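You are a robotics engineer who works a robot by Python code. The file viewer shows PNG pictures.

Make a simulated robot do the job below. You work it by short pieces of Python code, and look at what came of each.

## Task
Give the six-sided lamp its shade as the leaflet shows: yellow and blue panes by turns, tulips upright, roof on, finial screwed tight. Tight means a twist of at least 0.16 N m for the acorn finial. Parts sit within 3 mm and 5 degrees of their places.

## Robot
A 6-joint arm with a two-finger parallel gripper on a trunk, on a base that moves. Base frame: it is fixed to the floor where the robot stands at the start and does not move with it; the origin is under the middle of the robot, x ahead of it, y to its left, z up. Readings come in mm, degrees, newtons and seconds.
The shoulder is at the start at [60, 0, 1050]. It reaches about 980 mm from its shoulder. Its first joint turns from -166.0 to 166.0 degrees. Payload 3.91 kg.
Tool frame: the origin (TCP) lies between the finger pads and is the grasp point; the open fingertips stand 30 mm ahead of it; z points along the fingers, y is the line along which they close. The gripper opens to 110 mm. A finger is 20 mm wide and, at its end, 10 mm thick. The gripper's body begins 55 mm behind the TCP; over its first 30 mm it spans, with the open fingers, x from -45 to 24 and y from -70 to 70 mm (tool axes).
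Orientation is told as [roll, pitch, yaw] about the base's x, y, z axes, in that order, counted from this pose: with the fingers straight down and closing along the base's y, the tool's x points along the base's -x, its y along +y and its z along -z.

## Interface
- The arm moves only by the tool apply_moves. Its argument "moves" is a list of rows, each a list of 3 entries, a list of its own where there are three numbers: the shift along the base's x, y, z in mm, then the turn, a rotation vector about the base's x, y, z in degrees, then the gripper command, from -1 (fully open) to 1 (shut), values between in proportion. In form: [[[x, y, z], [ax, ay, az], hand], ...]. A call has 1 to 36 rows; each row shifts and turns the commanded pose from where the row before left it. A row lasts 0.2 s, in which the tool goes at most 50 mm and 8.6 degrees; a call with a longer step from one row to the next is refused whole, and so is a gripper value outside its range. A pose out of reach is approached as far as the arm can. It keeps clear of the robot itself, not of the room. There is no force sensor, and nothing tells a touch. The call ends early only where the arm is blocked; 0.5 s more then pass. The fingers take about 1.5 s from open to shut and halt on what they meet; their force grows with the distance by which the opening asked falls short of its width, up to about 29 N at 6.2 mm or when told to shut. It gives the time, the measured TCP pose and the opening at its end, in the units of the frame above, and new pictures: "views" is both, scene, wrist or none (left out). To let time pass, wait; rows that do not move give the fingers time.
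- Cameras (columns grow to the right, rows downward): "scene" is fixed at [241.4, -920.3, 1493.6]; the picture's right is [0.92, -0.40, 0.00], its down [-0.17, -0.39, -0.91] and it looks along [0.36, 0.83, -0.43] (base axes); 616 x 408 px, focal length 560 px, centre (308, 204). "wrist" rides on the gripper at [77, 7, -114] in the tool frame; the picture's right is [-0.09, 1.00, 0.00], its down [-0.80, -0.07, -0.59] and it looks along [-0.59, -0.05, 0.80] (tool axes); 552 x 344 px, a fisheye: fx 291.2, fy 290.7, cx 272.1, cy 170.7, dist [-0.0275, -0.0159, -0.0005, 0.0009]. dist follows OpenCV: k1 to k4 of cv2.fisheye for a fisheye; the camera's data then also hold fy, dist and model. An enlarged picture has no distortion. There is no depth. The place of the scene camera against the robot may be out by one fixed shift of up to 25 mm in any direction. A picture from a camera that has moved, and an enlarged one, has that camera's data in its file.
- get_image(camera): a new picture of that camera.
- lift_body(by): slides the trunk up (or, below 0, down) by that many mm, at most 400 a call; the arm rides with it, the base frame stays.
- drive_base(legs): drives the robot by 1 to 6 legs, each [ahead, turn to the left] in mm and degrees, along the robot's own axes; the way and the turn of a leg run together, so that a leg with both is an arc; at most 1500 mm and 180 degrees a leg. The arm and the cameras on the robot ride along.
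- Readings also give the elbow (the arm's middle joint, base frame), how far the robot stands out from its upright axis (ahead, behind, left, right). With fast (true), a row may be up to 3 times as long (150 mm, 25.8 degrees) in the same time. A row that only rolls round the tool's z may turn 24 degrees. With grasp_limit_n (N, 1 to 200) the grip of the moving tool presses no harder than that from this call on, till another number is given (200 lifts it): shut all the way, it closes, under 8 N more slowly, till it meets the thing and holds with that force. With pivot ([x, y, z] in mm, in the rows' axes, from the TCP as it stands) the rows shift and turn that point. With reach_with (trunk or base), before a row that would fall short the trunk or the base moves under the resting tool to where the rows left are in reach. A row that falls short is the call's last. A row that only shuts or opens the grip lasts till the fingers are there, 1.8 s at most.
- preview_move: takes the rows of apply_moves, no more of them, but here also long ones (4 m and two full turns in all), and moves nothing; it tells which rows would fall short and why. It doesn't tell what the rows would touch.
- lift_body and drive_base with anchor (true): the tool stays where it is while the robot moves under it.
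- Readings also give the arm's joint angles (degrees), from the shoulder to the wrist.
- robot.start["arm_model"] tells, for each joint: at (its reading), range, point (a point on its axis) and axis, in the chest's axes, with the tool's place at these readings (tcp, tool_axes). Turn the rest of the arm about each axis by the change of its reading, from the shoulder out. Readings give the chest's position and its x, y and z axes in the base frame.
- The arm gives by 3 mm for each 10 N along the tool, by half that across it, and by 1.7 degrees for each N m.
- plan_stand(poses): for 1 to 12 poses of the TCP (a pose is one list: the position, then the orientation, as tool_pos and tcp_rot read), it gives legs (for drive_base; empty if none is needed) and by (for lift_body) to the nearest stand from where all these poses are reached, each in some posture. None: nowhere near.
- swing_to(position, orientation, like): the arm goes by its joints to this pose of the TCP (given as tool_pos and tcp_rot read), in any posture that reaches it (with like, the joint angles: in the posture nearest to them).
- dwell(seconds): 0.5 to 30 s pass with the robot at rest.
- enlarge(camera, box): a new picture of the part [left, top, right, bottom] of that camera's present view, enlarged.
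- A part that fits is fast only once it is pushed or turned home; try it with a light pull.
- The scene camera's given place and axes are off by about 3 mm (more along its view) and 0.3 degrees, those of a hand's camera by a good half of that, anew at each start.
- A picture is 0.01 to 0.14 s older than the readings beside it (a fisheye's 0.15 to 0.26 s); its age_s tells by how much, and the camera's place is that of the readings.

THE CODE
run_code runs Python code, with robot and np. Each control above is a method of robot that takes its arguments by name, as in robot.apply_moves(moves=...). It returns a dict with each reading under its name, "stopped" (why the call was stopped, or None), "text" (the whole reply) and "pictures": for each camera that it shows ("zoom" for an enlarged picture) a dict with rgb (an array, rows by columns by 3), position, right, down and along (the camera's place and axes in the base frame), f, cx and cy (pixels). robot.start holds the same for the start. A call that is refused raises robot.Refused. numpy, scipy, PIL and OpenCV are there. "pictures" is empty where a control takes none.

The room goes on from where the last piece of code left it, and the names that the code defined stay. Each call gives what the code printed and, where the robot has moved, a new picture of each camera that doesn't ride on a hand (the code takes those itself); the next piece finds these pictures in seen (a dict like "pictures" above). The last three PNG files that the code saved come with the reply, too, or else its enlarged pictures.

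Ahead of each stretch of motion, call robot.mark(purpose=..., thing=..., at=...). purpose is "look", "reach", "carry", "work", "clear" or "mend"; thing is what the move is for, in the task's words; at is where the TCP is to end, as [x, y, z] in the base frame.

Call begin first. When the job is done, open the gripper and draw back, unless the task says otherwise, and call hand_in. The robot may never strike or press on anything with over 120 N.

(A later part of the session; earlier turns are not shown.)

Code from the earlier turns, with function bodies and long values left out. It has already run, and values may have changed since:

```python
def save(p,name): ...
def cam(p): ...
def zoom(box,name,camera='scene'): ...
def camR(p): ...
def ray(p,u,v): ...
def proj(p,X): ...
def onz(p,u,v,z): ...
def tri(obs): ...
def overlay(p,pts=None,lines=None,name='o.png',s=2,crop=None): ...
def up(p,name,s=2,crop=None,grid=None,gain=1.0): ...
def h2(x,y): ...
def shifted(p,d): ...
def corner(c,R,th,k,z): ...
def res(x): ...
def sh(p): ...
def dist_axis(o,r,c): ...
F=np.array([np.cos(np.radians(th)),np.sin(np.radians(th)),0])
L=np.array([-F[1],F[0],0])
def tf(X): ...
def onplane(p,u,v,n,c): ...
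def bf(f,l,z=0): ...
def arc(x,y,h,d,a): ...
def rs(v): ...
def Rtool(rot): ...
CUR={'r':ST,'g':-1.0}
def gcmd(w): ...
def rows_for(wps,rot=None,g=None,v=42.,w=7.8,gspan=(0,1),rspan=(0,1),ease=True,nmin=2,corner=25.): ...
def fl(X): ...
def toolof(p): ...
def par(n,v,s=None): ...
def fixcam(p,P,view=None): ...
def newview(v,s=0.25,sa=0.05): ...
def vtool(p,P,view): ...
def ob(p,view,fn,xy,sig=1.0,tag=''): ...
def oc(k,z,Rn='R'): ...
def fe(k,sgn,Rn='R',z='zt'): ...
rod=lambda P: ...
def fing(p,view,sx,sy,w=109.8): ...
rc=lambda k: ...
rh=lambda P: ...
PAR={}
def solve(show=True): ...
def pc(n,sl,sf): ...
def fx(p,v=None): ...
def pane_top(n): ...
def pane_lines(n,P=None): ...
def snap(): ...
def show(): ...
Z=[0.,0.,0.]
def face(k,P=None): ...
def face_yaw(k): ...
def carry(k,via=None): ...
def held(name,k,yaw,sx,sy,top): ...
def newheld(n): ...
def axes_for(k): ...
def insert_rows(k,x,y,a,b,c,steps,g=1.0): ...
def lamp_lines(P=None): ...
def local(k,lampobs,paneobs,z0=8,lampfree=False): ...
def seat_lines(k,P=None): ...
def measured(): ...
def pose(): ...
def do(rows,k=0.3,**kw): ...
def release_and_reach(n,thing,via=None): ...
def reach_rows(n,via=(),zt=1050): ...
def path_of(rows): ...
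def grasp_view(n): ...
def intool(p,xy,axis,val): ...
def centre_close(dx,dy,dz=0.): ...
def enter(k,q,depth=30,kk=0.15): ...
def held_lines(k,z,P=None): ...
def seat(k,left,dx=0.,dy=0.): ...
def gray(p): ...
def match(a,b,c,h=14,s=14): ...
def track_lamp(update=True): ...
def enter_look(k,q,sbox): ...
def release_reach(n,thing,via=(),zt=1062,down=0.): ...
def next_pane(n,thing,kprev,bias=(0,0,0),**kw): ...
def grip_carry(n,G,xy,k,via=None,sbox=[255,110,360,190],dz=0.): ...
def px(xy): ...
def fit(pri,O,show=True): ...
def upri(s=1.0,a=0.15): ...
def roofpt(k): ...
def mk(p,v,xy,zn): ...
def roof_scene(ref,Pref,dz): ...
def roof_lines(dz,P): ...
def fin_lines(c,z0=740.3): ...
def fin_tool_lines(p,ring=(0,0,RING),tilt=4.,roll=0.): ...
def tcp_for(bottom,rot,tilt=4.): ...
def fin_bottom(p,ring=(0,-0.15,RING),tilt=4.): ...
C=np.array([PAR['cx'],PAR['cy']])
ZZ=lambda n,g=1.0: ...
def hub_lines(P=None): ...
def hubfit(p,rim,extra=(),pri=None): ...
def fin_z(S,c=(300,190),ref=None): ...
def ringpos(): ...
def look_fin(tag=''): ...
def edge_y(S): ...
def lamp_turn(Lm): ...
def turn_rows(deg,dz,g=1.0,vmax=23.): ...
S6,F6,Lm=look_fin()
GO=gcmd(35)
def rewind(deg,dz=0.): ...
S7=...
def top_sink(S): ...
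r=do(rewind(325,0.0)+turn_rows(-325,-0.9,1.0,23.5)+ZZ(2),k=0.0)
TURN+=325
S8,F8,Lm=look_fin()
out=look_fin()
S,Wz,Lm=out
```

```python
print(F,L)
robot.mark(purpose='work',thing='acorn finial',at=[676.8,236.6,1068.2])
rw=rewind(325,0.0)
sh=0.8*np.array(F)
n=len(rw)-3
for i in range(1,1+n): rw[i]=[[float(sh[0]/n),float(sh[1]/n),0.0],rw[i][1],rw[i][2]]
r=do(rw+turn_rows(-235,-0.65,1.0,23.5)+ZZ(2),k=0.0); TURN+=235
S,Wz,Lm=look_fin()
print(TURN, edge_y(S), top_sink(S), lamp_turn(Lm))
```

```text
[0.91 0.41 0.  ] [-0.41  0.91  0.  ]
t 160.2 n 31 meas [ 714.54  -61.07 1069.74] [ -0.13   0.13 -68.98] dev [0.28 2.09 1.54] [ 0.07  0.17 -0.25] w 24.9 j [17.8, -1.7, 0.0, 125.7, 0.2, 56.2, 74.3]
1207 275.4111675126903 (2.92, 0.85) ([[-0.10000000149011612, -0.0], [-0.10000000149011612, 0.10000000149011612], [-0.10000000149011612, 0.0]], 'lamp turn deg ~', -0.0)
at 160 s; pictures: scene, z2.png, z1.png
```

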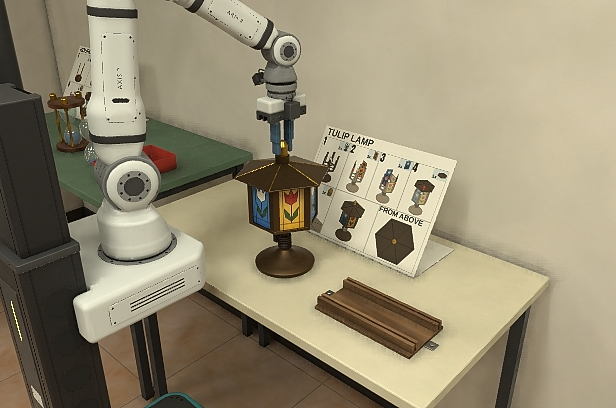

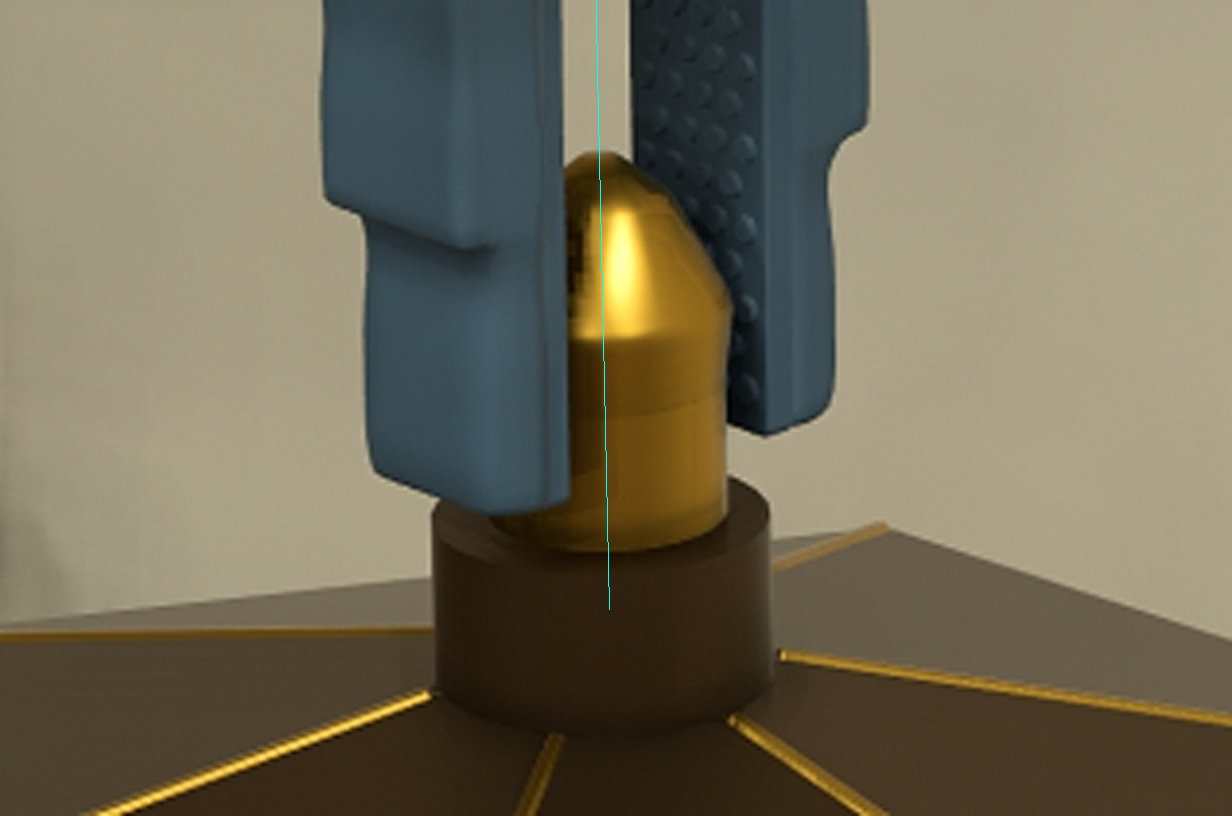

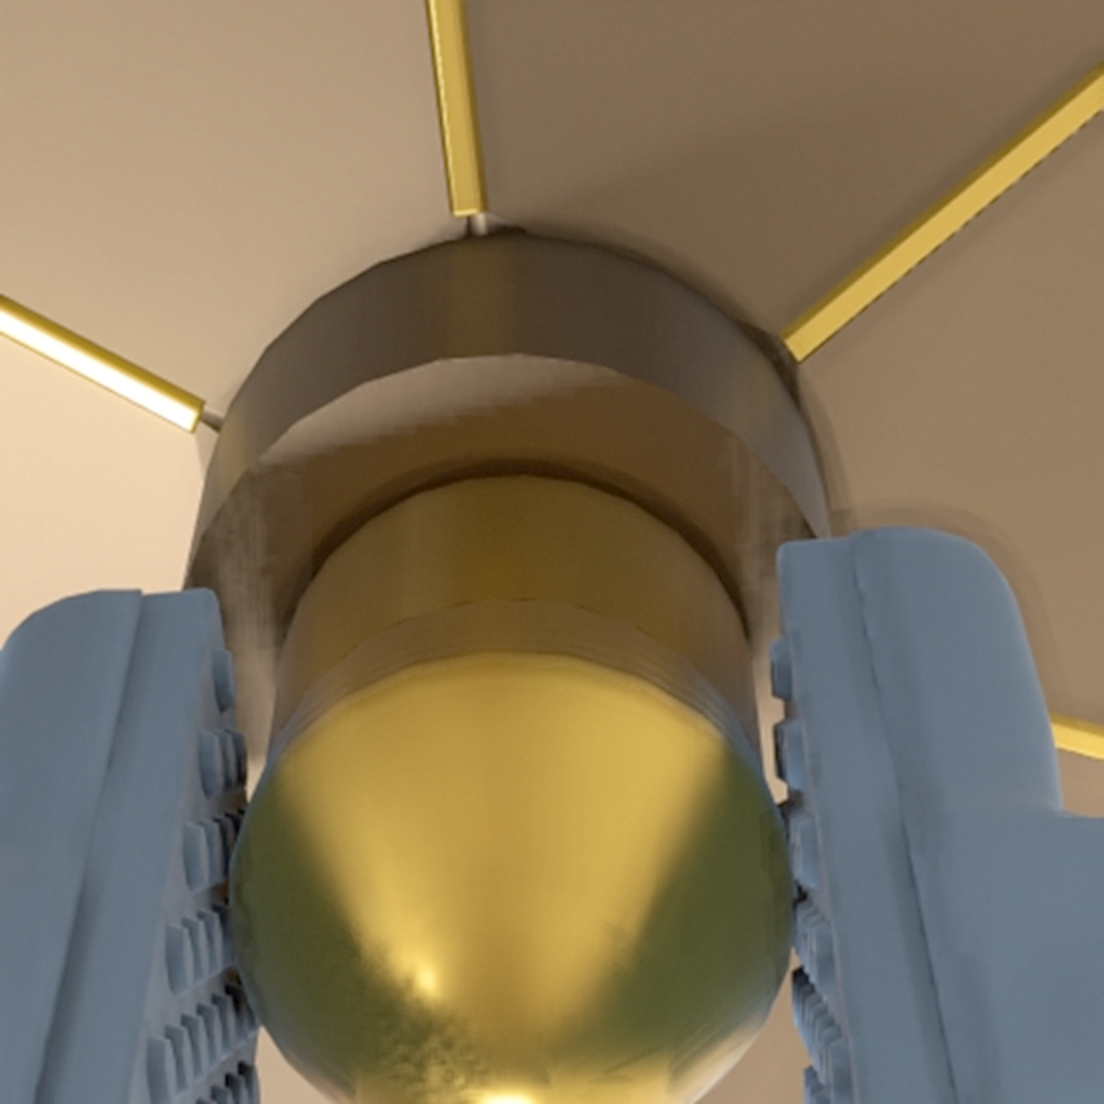

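```python
W_a=Wz; S_a=S
robot.mark(purpose='work',thing='acorn finial',at=[676.8,236.6,1068.0])
r=do(turn_rows(-90,-0.25,1.0,20)+ZZ(2),k=0.0); TURN+=90
S,Wz,Lm=look_fin()
print(TURN, edge_y(S), top_sink(S), lamp_turn(Lm))
```

```text
t 161.9 n 8 meas [ 712.31  -63.26 1068.9 ] [  -0.31    0.1  -158.91] dev [-1.95 -0.1   0.94] [ 0.33  0.02 -0.18] w 24.9 j [18.0, -1.8, 0.0, 125.9, 0.5, 55.8, 163.8]
1297 276.7259136212625 (2.63, 0.996) ([[-0.20000000298023224, -0.0], [-0.10000000149011612, 0.10000000149011612], [-0.20000000298023224, 0.0]], 'lamp turn deg ~', -0.0)
at 162 s; pictures: scene, z2.png, z1.png
```

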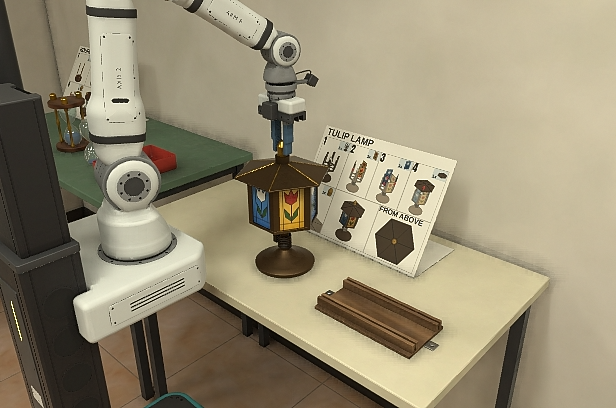

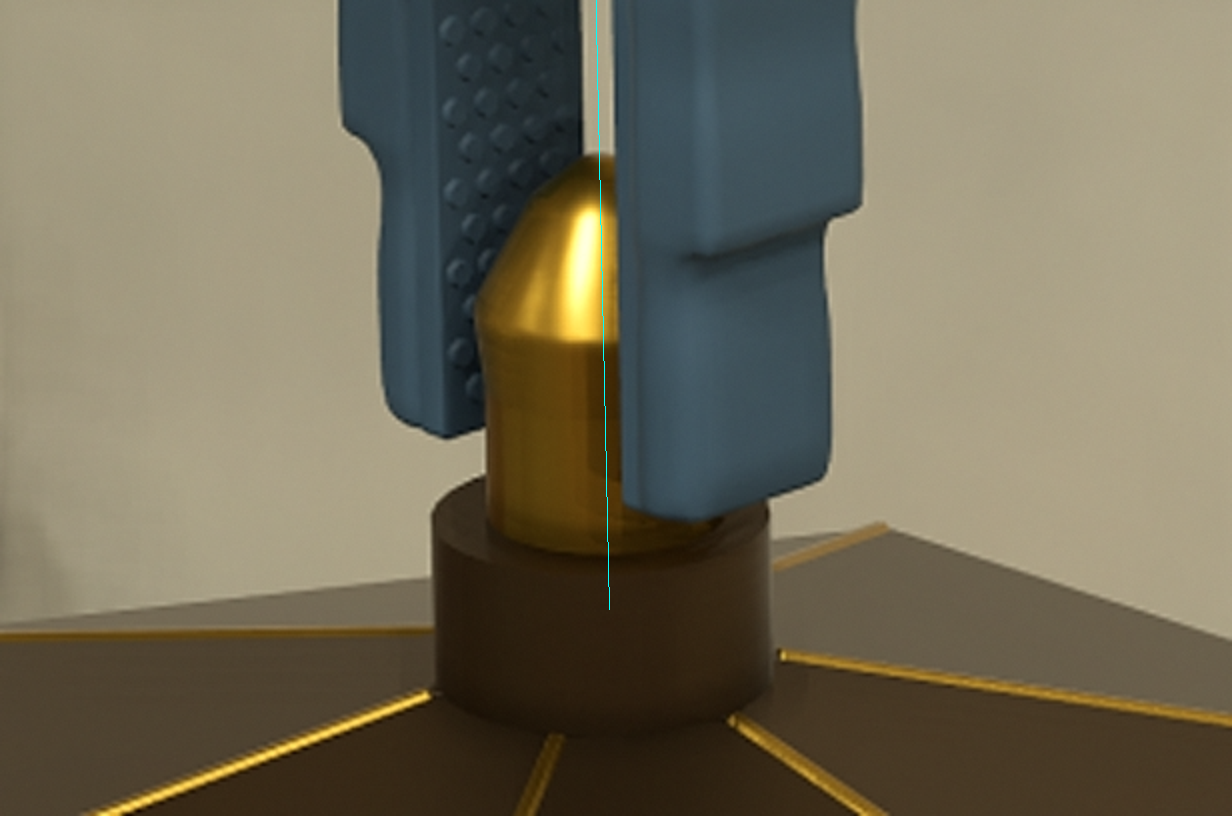

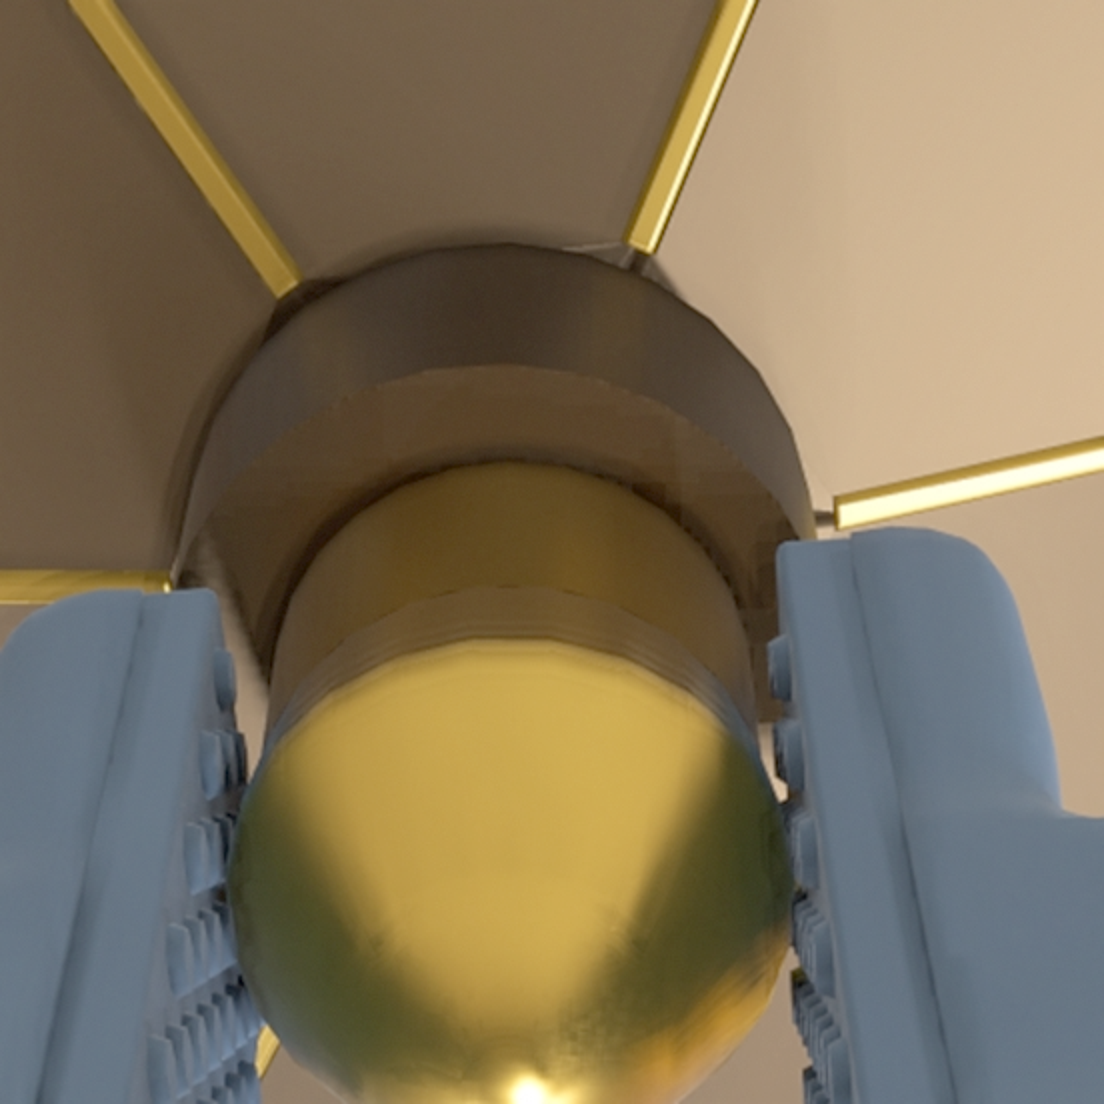

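```python
LOG=[]
def snap(tag):
    S,Wz,Lm=look_fin()
    Wd=robot.enlarge(camera='wrist',box=[245,105,305,165])['pictures']['zoom']
    Wf=robot.get_image(camera='wrist')['pictures']['wrist']
    Wr=robot.enlarge(camera='wrist',box=[170,10,380,140])['pictures']['zoom']
    T_,R_=measured()
    d=dict(tag=tag,TURN=TURN,S=S,Wz=Wz,Lm=Lm,Wd=Wd,Wf=Wf,Wr=Wr,cmd=pose(),meas=R_.as_euler('xyz',degrees=True),j=CUR['r']['joint angles'])
    LOG.append(d)
    print(tag,TURN,'edge',round(edge_y(S),2),lamp_turn(Lm),'yaw cmd/meas',d['cmd'][1][2],d['meas'][2])
    return d
snap('end stroke4')
robot.mark(purpose='work',thing='acorn finial',at=[676.8,236.6,1068.0])
r=do(rewind(270,0.0)+turn_rows(-15,-0.04,1.0,8)+ZZ(2),k=0.0,grasp_limit_n=16); TURN+=15
d=snap('t1')
```

```text
Traceback (most recent call last):
  File "code99", line 12, in <module>
    snap('end stroke4')
    ~~~~^^^^^^^^^^^^^^^
  File "code99", line 7, in snap
    T_,R_=measured()
          ~~~~~~~~^^
  File "code36", line 3, in measured
    p=snap(); T_,R_=toolof(p); return T_,Rot.from_matrix(R_@np.diag([-1.,1,-1]))
TypeError: snap() missing 1 required positional argument: 'tag'
at 162 s; pictures: z2.png, z1.png
```

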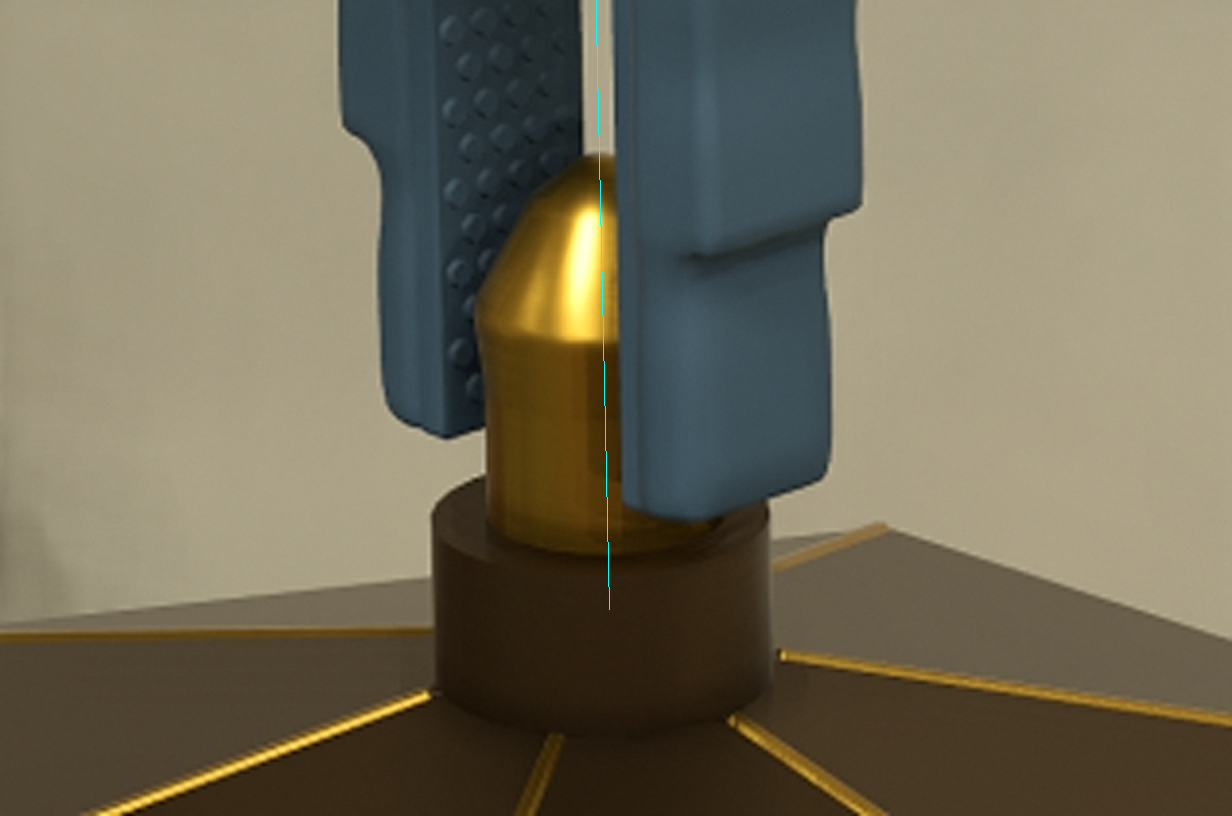

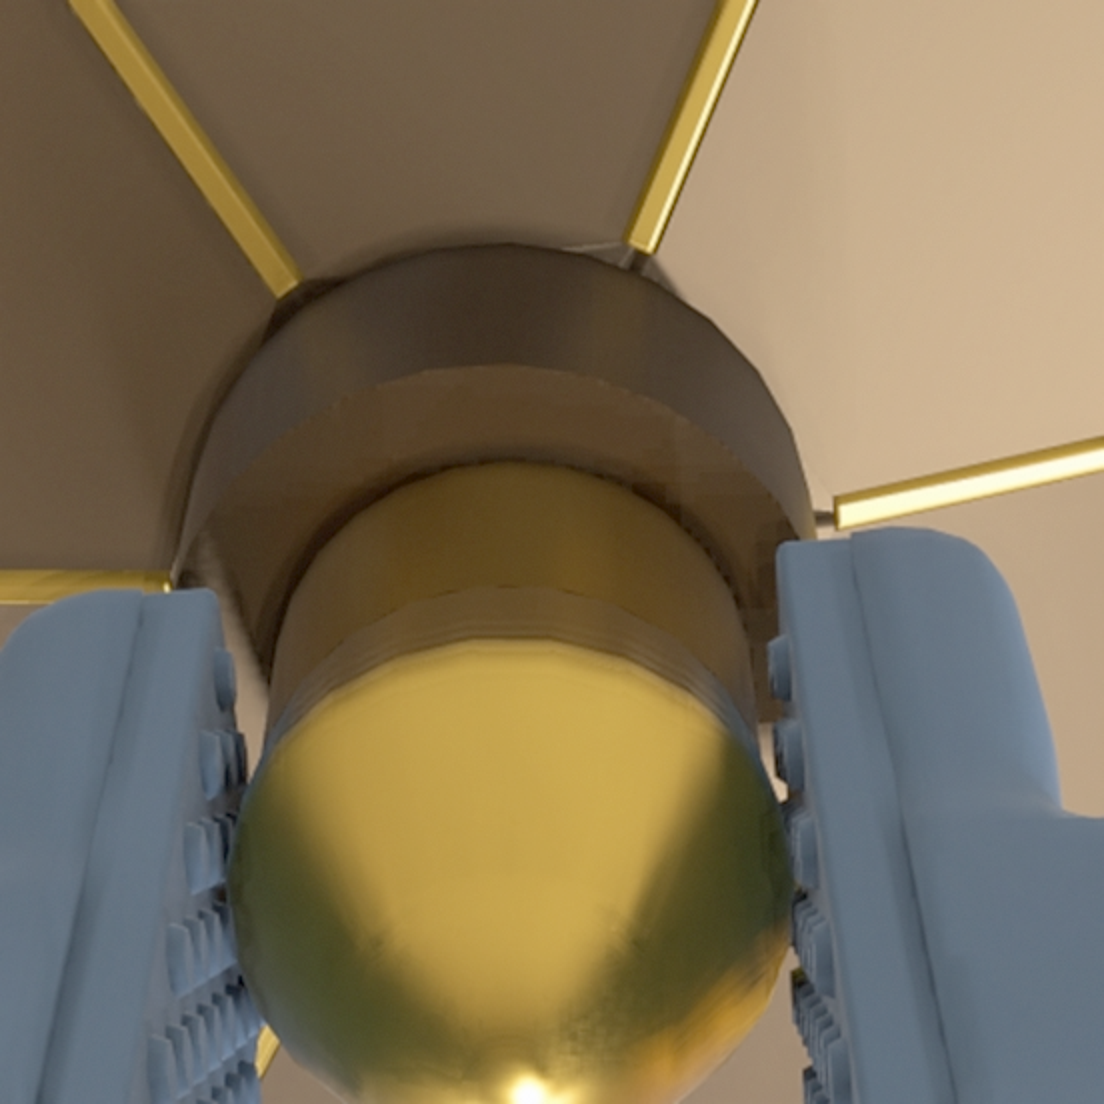

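```python
record=snap
def snap(): return robot.get_image(camera='wrist')['pictures']['wrist']
print(PAR)
T_,R_=measured(); print(T_,R_.as_euler('xyz',degrees=True),pose())
d=record('end stroke4')
import cv2
def hp(p):
    a=p['rgb'].astype(np.float32); g=np.log(a[...,0]+a[...,1]+20)
    return cv2.GaussianBlur(g,(0,0),1.0)-cv2.GaussianBlur(g,(0,0),6)
from PIL import Image
def showhp(ps,name):
    im=np.hstack([np.clip(128+hp(p)*2500,0,255).astype(np.uint8) for p in ps]); Image.fromarray(im).save(name)
showhp([W_a,d['Wz']],'z1.png'); save(d['Wr'],'z2.png'); save(d['Wf'],'z3.png')
```

```text
{'wtx': np.float64(-2.717748523861206), 'wrx': np.float64(-0.007423822215686195), 'srx': np.float64(-0.021374504791900475), 'stx': np.float64(-0.6571833899832273), 'wty': np.float64(0.3512252612916233), 'wry': np.float64(-0.03306693591441963), 'sry': np.float64(0.1356469258022621), 'sty': np.float64(5.698978011750255), 'wtz': np.float64(-0.5075974891556803), 'wrz': np.float64(-0.19509765528465944), 'srz': np.float64(0.016769682416807614), 'stz': np.float64(-7.247270447699965), 'cx': np.float64(676.0362537270646), 'cy': np.float64(237.3353393437845), 'th': np.float64(173.6397518666023), 'R': np.float64(86.81006336730847), 'zt': np.float64(986.1763086509374), 'zr': np.float64(873.7805814802966), 'zb': np.float64(867.4121785182863), 'zrod': np.float64(1042.5672166880856), 'Ri': np.float64(74.19766986208103), 'hg': np.float64(28.957411963086894), 'pad': np.float64(0.8383432865787143), 'tip': np.float64(30.046924238569293), 'fw': np.float64(9.741144248941636), 'v1x': np.float64(0.3225345620334691), 'v1y': np.float64(-0.4353852099334382), 'v1z': np.float64(0.12412185083499798), 'v1a': np.float64(-0.018785782838352316), 'v1b': np.float64(-0.10450987184490884), 'v1c': np.float64(-0.011749092428726486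), 'v2x': np.float64(-0.11711485551384988), 'v2y': np.float64(0.5530712224794233), 'v2z': np.float64(-0.07568468105618503), 'v2a': np.float64(-0.09102021052663777), 'v2b': np.float64(-0.10993387752410835), 'v2c': np.float64(0.42572560358422795), 'rx': np.float64(630.906614389463), 'ry': np.float64(582.4480283196132), 'rth': np.float64(203.60322302779912), 'rR': np.float64(115.10891260462503), 'rz': np.float64(749.6193516647937), 'rzt': np.float64(792.9301084048069), 'pw': np.float64(65.79130799579191), 'pt': np.float64(3.6261967508114252), 'pz': np.float64(856.3803608317297), 'pth': np.float64(24.083483579946318), 'Y1f': np.float64(638.060187169165), 'Y1l': np.float64(-288.6322902607426), 'Y2f': np.float64(637.7683768699422), 'Y2l': np.float64(-371.92226798799743), 'B3f': np.float64(637.3341739667661), 'B3l': np.float64(-454.8643139137376), 'B1f': np.float64(728.4178764029717), 'B1l': np.float64(-289.06528470397717), 'B2f': np.float64(728.0135085120347), 'B2l': np.float64(-372.1827731483798), 'Y3f': np.float64(727.5615864353141), 'Y3l': np.float64(-455.3929820200872), 'v3x': np.float64(-0.6288534412737408), 'v3y': np.float64(-0.02489098542118787), 'v3z': np.float64(-0.34284558660930853), 'v3a': np.float64(0.10449593660741269), 'v3b': np.float64(0.06856478830640868), 'v3c': np.float64(-0.12572584121580344), 'v4x': np.float64(0.3810075071579035), 'v4y': np.float64(-0.07723534072726604), 'v4z': np.float64(0.30214851143337174), 'v4a': np.float64(-0.08219823545907508), 'v4b': np.float64(0.11087978004206195), 'v4c': np.float64(0.025574388630247035), 'ph': 110.3, 'h1x': np.float64(0.3402401019898336), 'h1y': np.float64(-0.20872579557681956), 'h1z': np.float64(7.10871278538808), 'h1a': np.float64(0.05043304238749691), 'h1b': np.float64(0.5590556035548567), 'h1c': np.float64(0.0017463893378209135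)}
[ 675.23  235.47 1068.9 ] [  -0.31    0.1  -158.91] (array([ 676.97,  236.36, 1067.96]), array([   0.  ,    0.  , -158.73]))
end stroke4 1297 edge 276.75 ([[-0.20000000298023224, -0.0], [-0.10000000149011612, 0.10000000149011612], [-0.20000000298023224, 0.0]], 'lamp turn deg ~', -0.0) yaw cmd/meas -158.7292241763077 -158.9078320090298
at 162 s; pictures: z1.png, z2.png, z3.png
```

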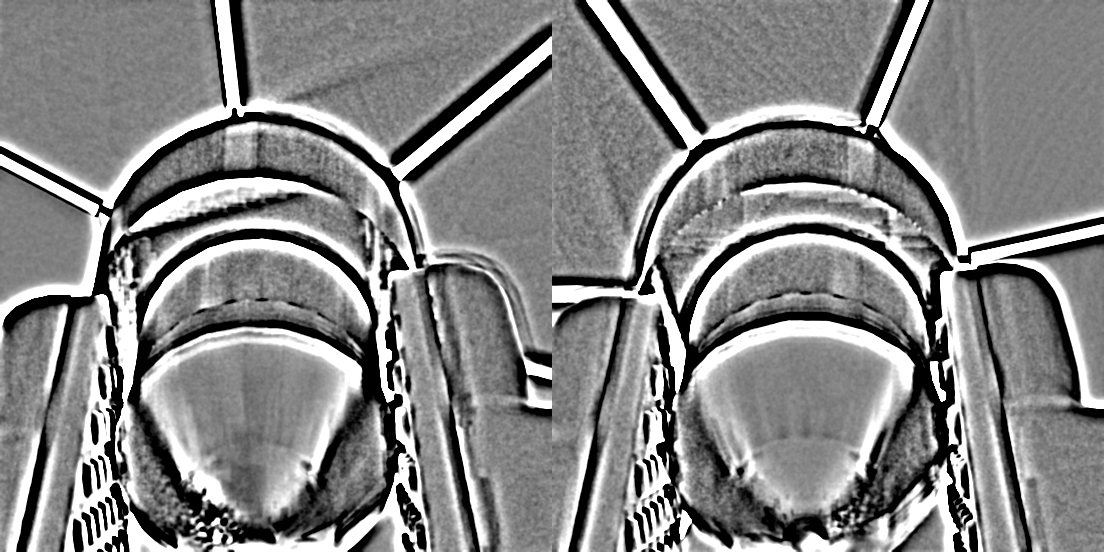

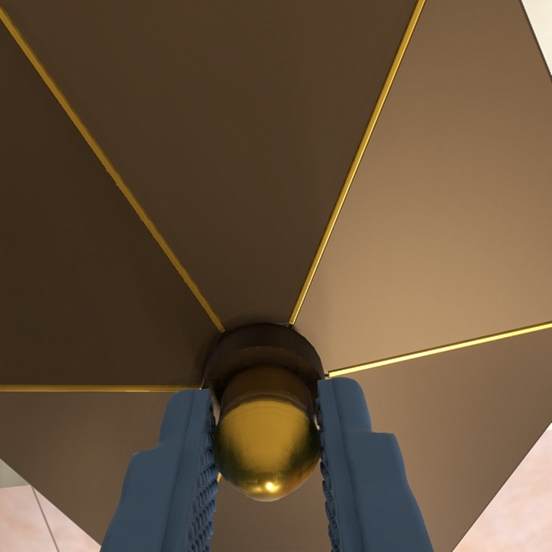

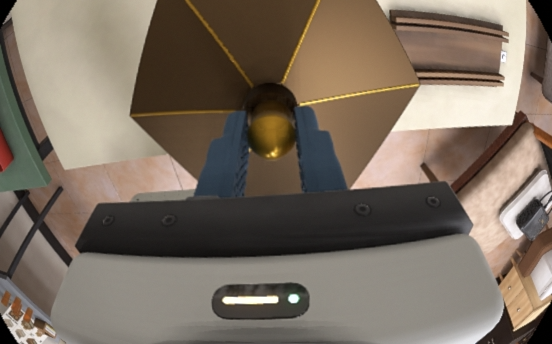

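```python
robot.mark(purpose='work',thing='acorn finial',at=[676.8,236.6,1068.0])
r=do(rewind(270,0.0)+turn_rows(-18,-0.04,1.0,9)+ZZ(2),k=0.0,grasp_limit_n=16); TURN+=18
d=record('t1')
```

```text
t 167.3 n 21 meas [ 712.12  -62.7  1069.75] [ 0.23  0.25 93.5 ] dev [-2.14  0.46  1.83] [-0.26  0.21  0.23] w 24.2 j [17.7, -1.7, 0.0, 125.7, -0.4, 56.2, -87.9]
t1 1315 edge 276.88 ([[-0.10000000149011612, -0.0], [-0.0, 0.10000000149011612], [-0.10000000149011612, 0.0]], 'lamp turn deg ~', -0.0) yaw cmd/meas 93.2707758236923 93.5020665705016
at 167 s; pictures: scene, z2.png, z1.png
```

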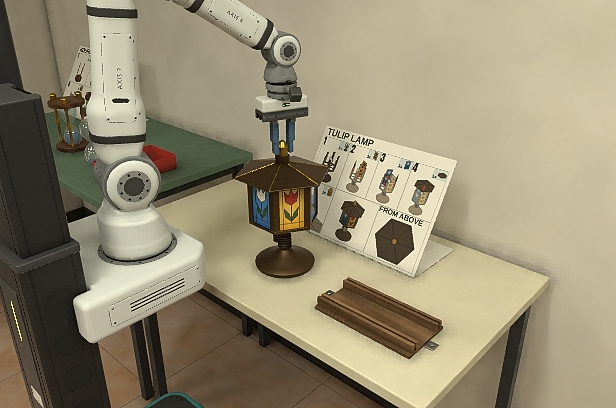

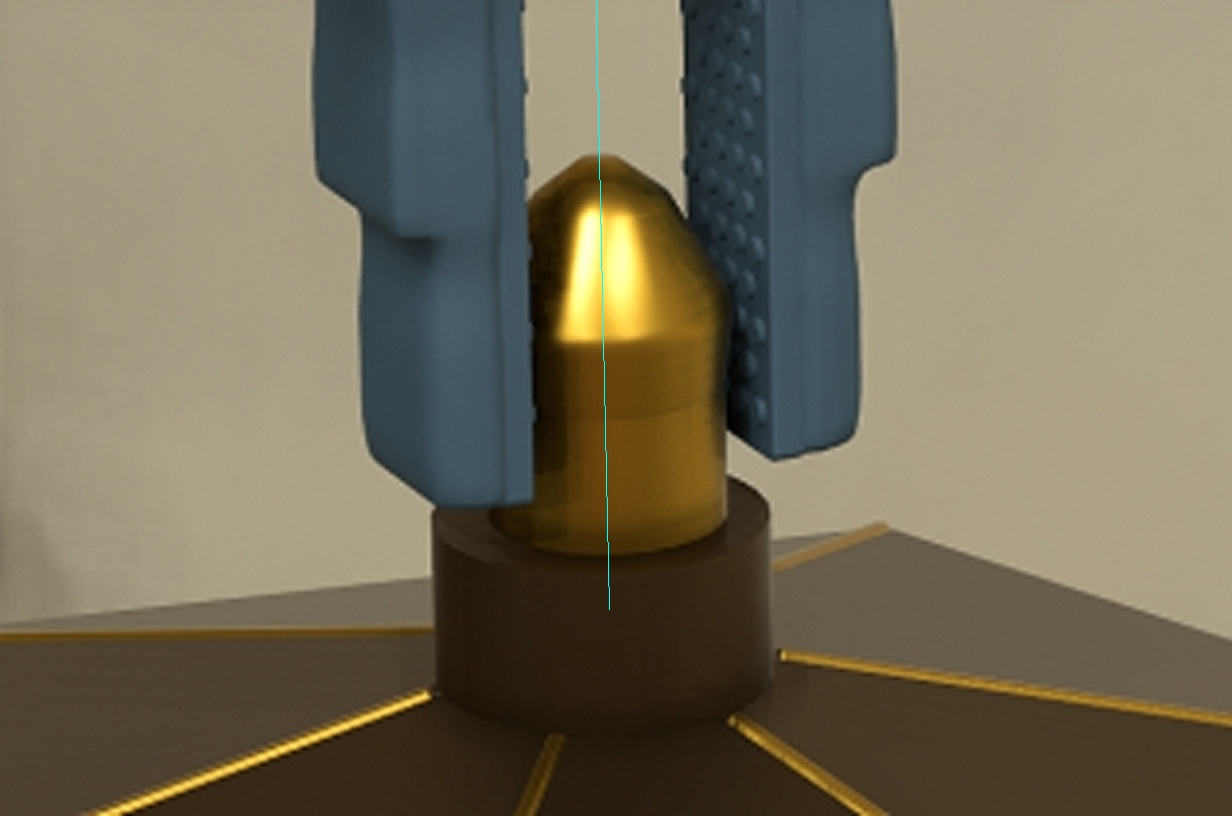

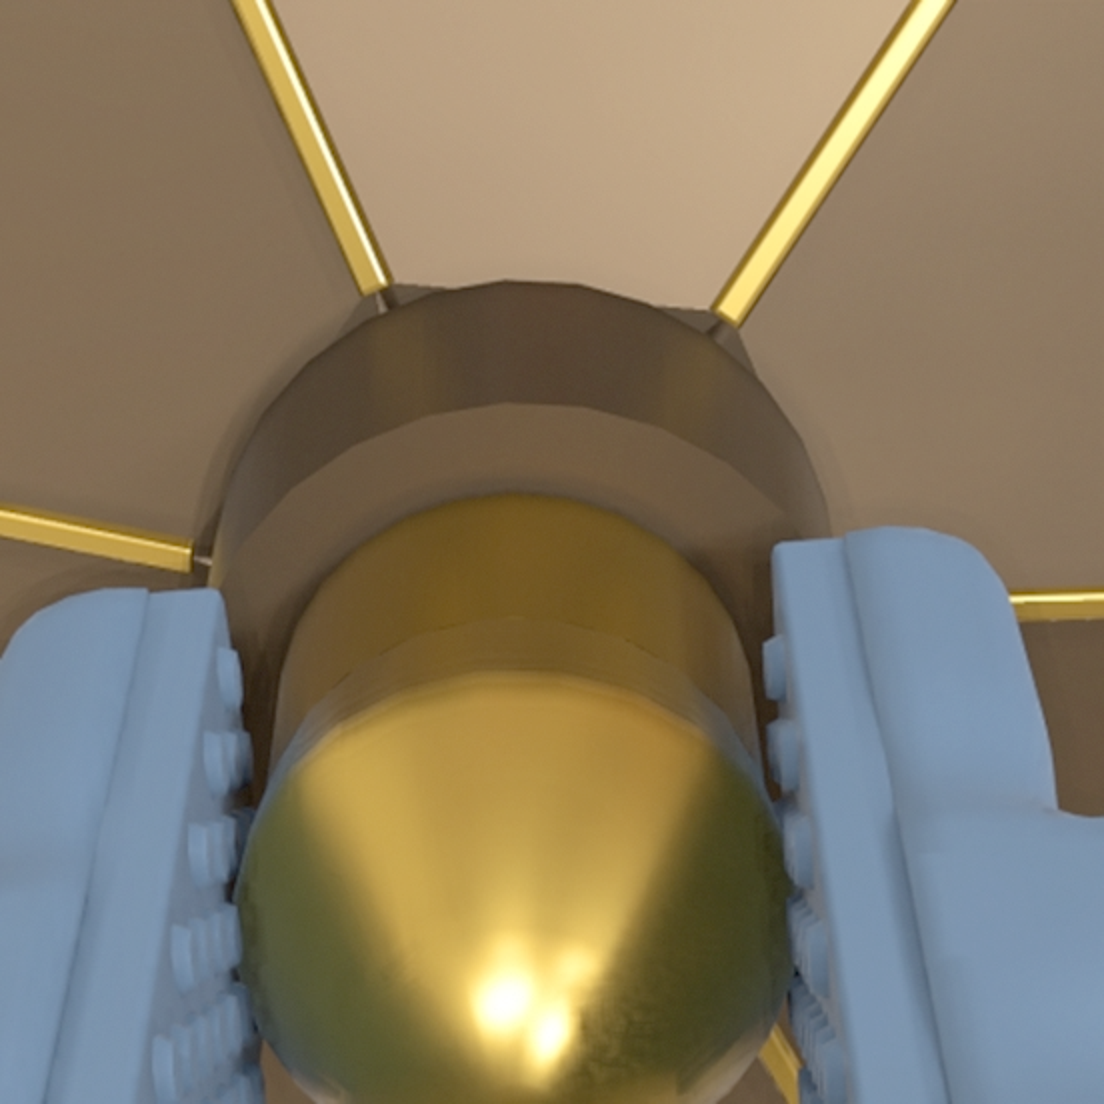

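```python
robot.mark(purpose='work',thing='acorn finial',at=[676.8,236.6,1067.8])
r=do(turn_rows(-19,-0.1,1.0,9.5)+ZZ(2),k=0.0); TURN+=19
d=record('t2')
def showhp(ps,name,crop=None,s=1,gain=2500):
    ims=[]
    for p in ps:
        a=np.clip(128+hp(p)*gain,0,255).astype(np.uint8)
        if crop: a=a[crop[1]:crop[3],crop[0]:crop[2]]
        ims.append(cv2.resize(a,None,fx=s,fy=s,interpolation=cv2.INTER_CUBIC))
    Image.fromarray(np.hstack(ims)).save(name)
showhp([LOG[-2]['Wd'],LOG[-1]['Wd']],'z3.png',gain=1500)
```

```text
t 168.4 n 5 meas [ 712.28  -62.38 1068.33] [ 0.26  0.41 74.29] dev [-1.98  0.79  0.51] [-0.32  0.36  0.02] w 24.2 j [17.7, -1.5, 0.0, 125.6, -0.3, 56.3, -68.6]
t2 1334 edge 276.96 ([[-0.0, -0.10000000149011612], [0.10000000149011612, -0.10000000149011612], [0.0, -0.10000000149011612]], 'lamp turn deg ~', -0.0) yaw cmd/meas 74.2707758236923 74.28787784488857
at 168 s; pictures: scene, z2.png, z1.png, z3.png
```

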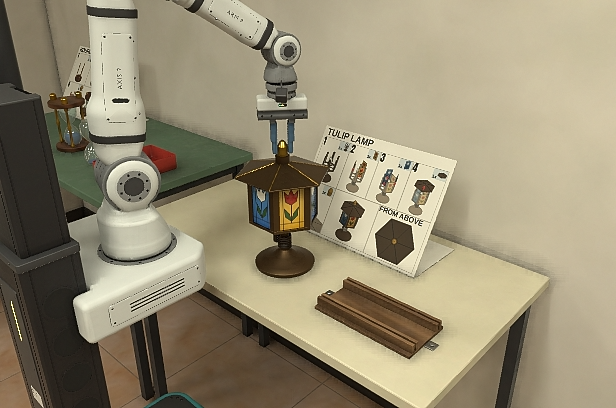

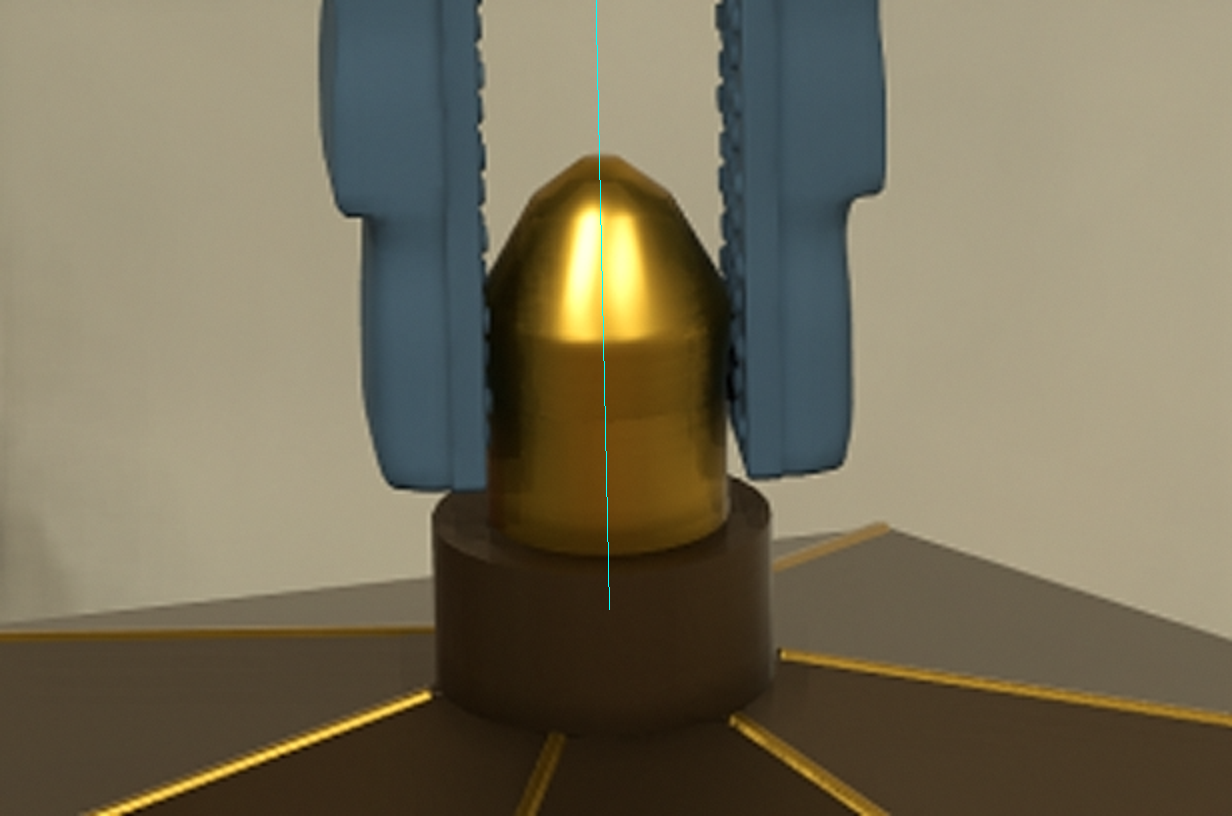

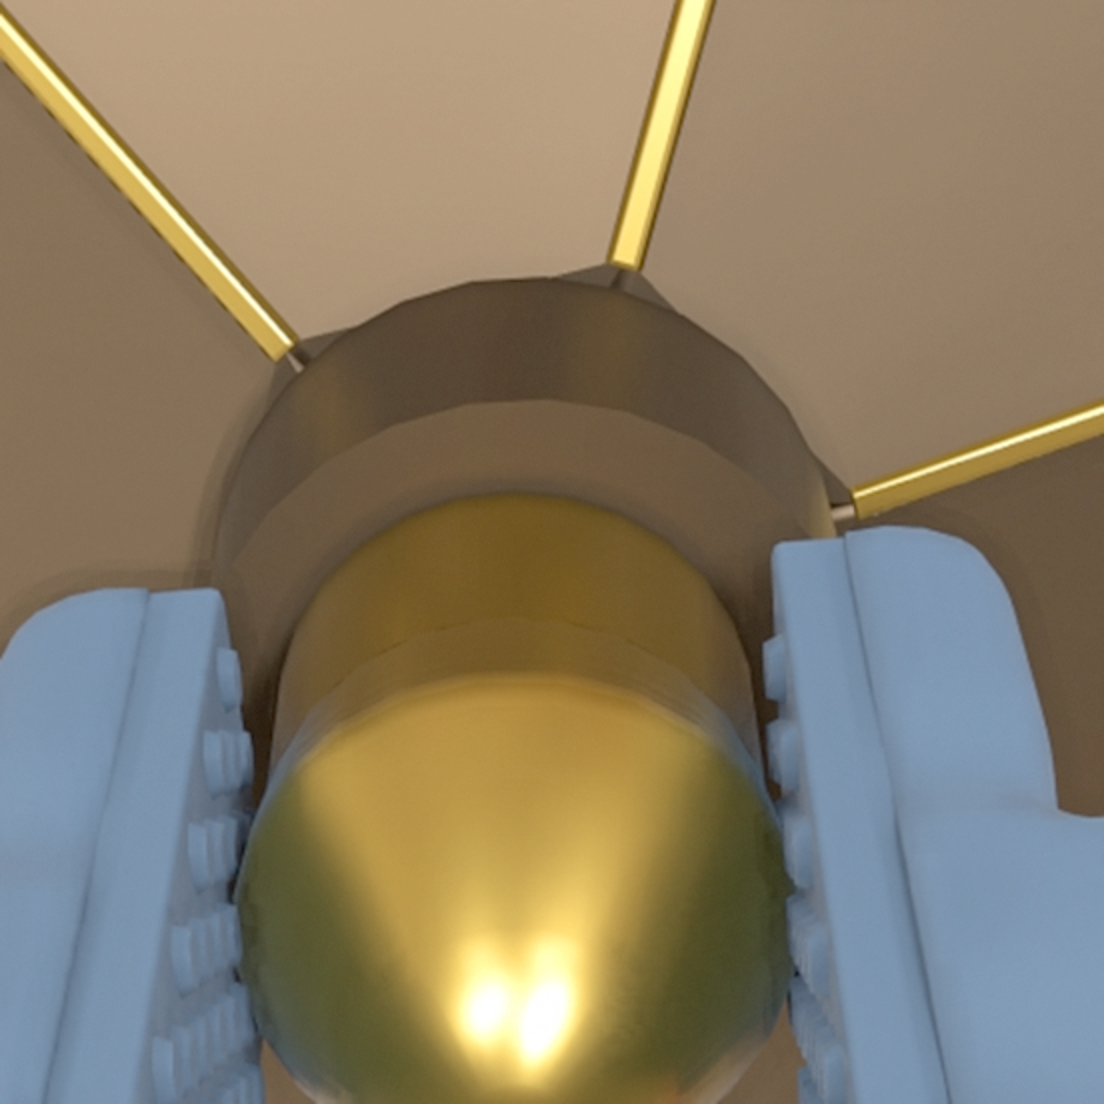

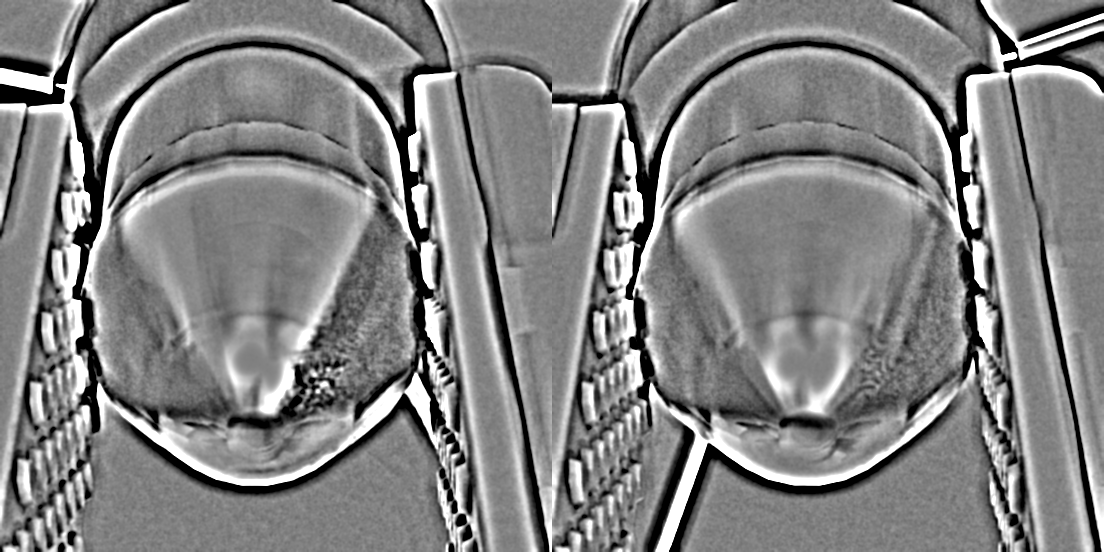

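```python
def topy(S):
    a=S['rgb'].astype(float); pr=a[:,297:304,2].mean(1); lo,hi=68,88
    bg=pr[lo-6:lo].mean(); fg=pr[hi-4:hi].mean()
    return lo+float(((pr[lo:hi]-fg)/(bg-fg)).sum())
def topy2(S):
    a=S['rgb'].astype(float); pr=a[:,297:304,2].mean(1); g=-np.gradient(pr); lo,hi=68,88
    i=lo+np.argmax(g[lo:hi]); w=np.clip(g[i-3:i+4],0,None); return float((np.arange(i-3,i+4)*w).sum()/w.sum())
print('Sa',topy(S_a),topy2(S_a))
for d in LOG: print(d['tag'],topy(d['S']),topy2(d['S']),edge_y(d['S']))
# facet analysis on lower rim and dome silhouette of the finial in Wd
from scipy.ndimage import map_coordinates
def rimprof(p,c,r0,r1,angs,ch):
    a=p['rgb'].astype(np.float32); g=cv2.GaussianBlur(ch(a),(0,0),1.0)
    out=[]
    rs=np.arange(r0,r1,0.25)
    for t in np.radians(angs):
        v=map_coordinates(g,[c[1]-rs*np.cos(t),c[0]+rs*np.sin(t)],order=1); dv=np.abs(np.gradient(v))
        i=np.argmax(dv); lo=max(0,i-10); hi=min(len(rs),i+11); w=dv[lo:hi]**2
        out.append((rs[lo:hi]*w).sum()/w.sum())
    return np.array(out)
angs=np.arange(-70,70,0.5)
import PIL.ImageDraw as ID
im=Image.new('RGB',(1120,600),'white'); dr=ID.Draw(im)
for k,d in enumerate(LOG[1:]):
    pr=rimprof(d['Wd'],(255,190),130,160,angs,lambda a:np.log(a[...,0]+5)-np.log(a[...,2]+5))
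    res=pr-np.polyval(np.polyfit(angs,pr,6),angs)
    dr.line([(560+8*t,100+200*k-100*x) for t,x in zip(angs,res)],fill='blue')
im.save('z1.png')
save(LOG[-1]['Wd'],'z2.png')
```

```text
Sa 77.14775160599572 76.08578584846589
end stroke4 77.98821218074656 76.64551282051282 276.75081433224756
t1 78.5783851409874 77.35325365205843 276.8768545994065
t2 78.56944994064108 77.44564483457123 276.9551777434312
at 168 s; pictures: z1.png, z2.png
```

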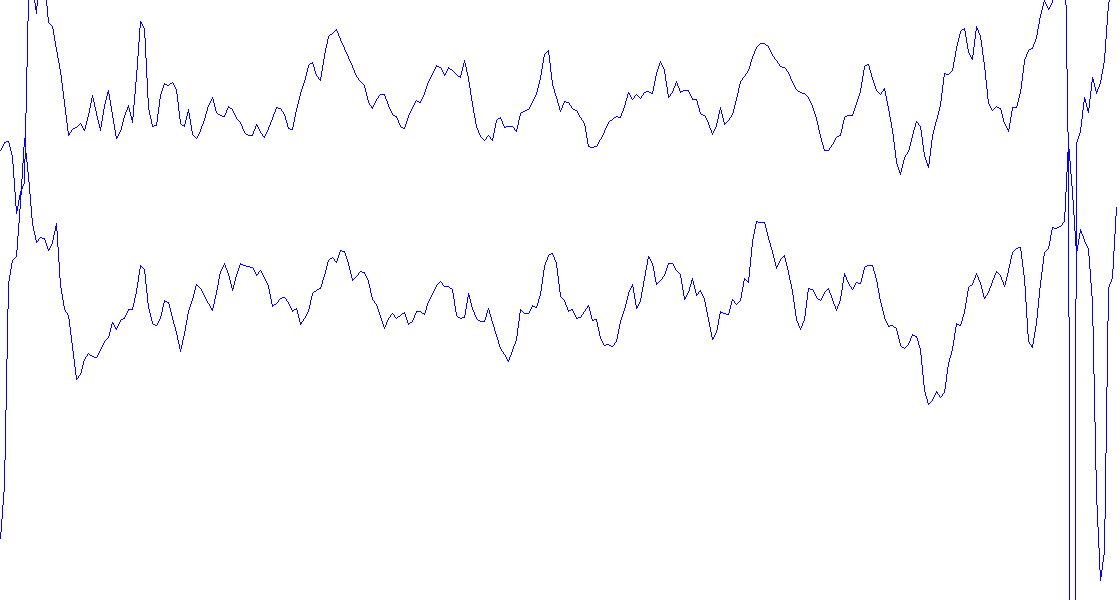

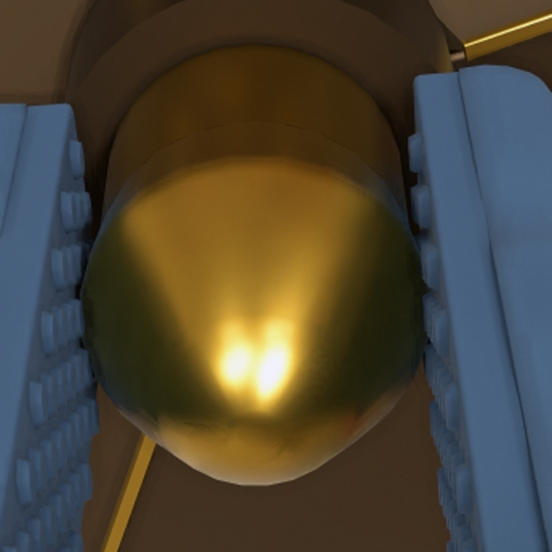

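```python
def facet(d,per=13.3):
    angs=np.arange(-45,45,0.5)
    pr=rimprof(d['Wd'],(255,190),130,160,angs,lambda a:np.log(a[...,0]+5)-np.log(a[...,2]+5))
    res=pr-np.polyval(np.polyfit(angs,pr,4),angs)
    zc=(res*np.hanning(len(angs))**0.5*np.exp(2j*np.pi*angs/per)).mean()
    return round(float(np.angle(zc)/2/np.pi*per),2),round(float(abs(zc)),3),round(float(pr[len(pr)//2]),2)
for d in LOG[1:]: print(d['tag'],facet(d))
robot.mark(purpose='work',thing='acorn finial',at=[676.8,236.6,1067.7])
for k in range(3):
    f0=facet(LOG[-1])[0]
    r=do(turn_rows(-19,-0.05,1.0,9.5)+ZZ(2),k=0.0); TURN+=19
    d=record('t%d'%(len(LOG)))
    f1=facet(d); sl=(f1[0]-f0+6.65)%13.3-6.65
    print('  facet',f1,'slip',sl,'top',topy(d['S']),topy2(d['S']))
    if abs(sl)>1.5 or abs(lamp_turn(d['Lm'])[2])>0.5: break
```

```text
t1 (-1.17, 0.094, 145.56)
t2 (-0.79, 0.091, 145.83)
t 169.8 n 5 meas [ 712.16  -61.09 1069.23] [ 0.31  0.18 55.26] dev [-2.09  2.07  1.47] [ 0.03  0.35 -0.01] w 24.2 j [17.8, -1.6, 0.0, 125.7, -0.1, 56.3, -49.9]
t3 1353 edge 277.19 ([[-0.10000000149011612, -0.0], [-0.0, 0.10000000149011612], [-0.10000000149011612, -0.0]], 'lamp turn deg ~', -0.0) yaw cmd/meas 55.27077582369229 55.257677842607656
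  facet (-0.85, 0.11, 146.36) slip -0.05999999999999961 top 78.9090909090909 77.73314606741573
t 170.8 n 5 meas [ 712.8   -60.42 1069.24] [ 0.26  0.25 36.49] dev [-1.45  2.74  1.53] [0.06 0.35 0.22] w 24.2 j [17.7, -1.6, 0.0, 125.7, 0.0, 56.4, -31.0]
t4 1372 edge 277.24 ([[-0.10000000149011612, -0.0], [-0.0, 0.10000000149011612], [-0.10000000149011612, -0.10000000149011612]], 'lamp turn deg ~', -0.0) yaw cmd/meas 36.27077582369229 36.488762425089305
  facet (-1.19, 0.112, 145.67) slip -0.33999999999999986 top 79.1996875305146 78.17142857142858
t 172.2 n 5 meas [ 713.19  -61.11 1068.77] [ 0.36  0.3  17.36] dev [-1.07  2.05  1.1 ] [0.25 0.39 0.08] w 24.2 j [17.9, -1.7, 0.0, 125.8, 0.2, 56.3, -12.2]
t5 1391 edge 277.43 ([[0.10000000149011612, -0.0], [0.30000001192092896, -0.4000000059604645], [0.4000000059604645, -0.0]], 'lamp turn deg ~', 0.0) yaw cmd/meas 17.270775823692293 17.356606641290238
  facet (-1.21, 0.104, 145.55) slip -0.019999999999999574 top 87.41818181818181 76.96
at 172 s; pictures: scene, z2.png, z1.png
```

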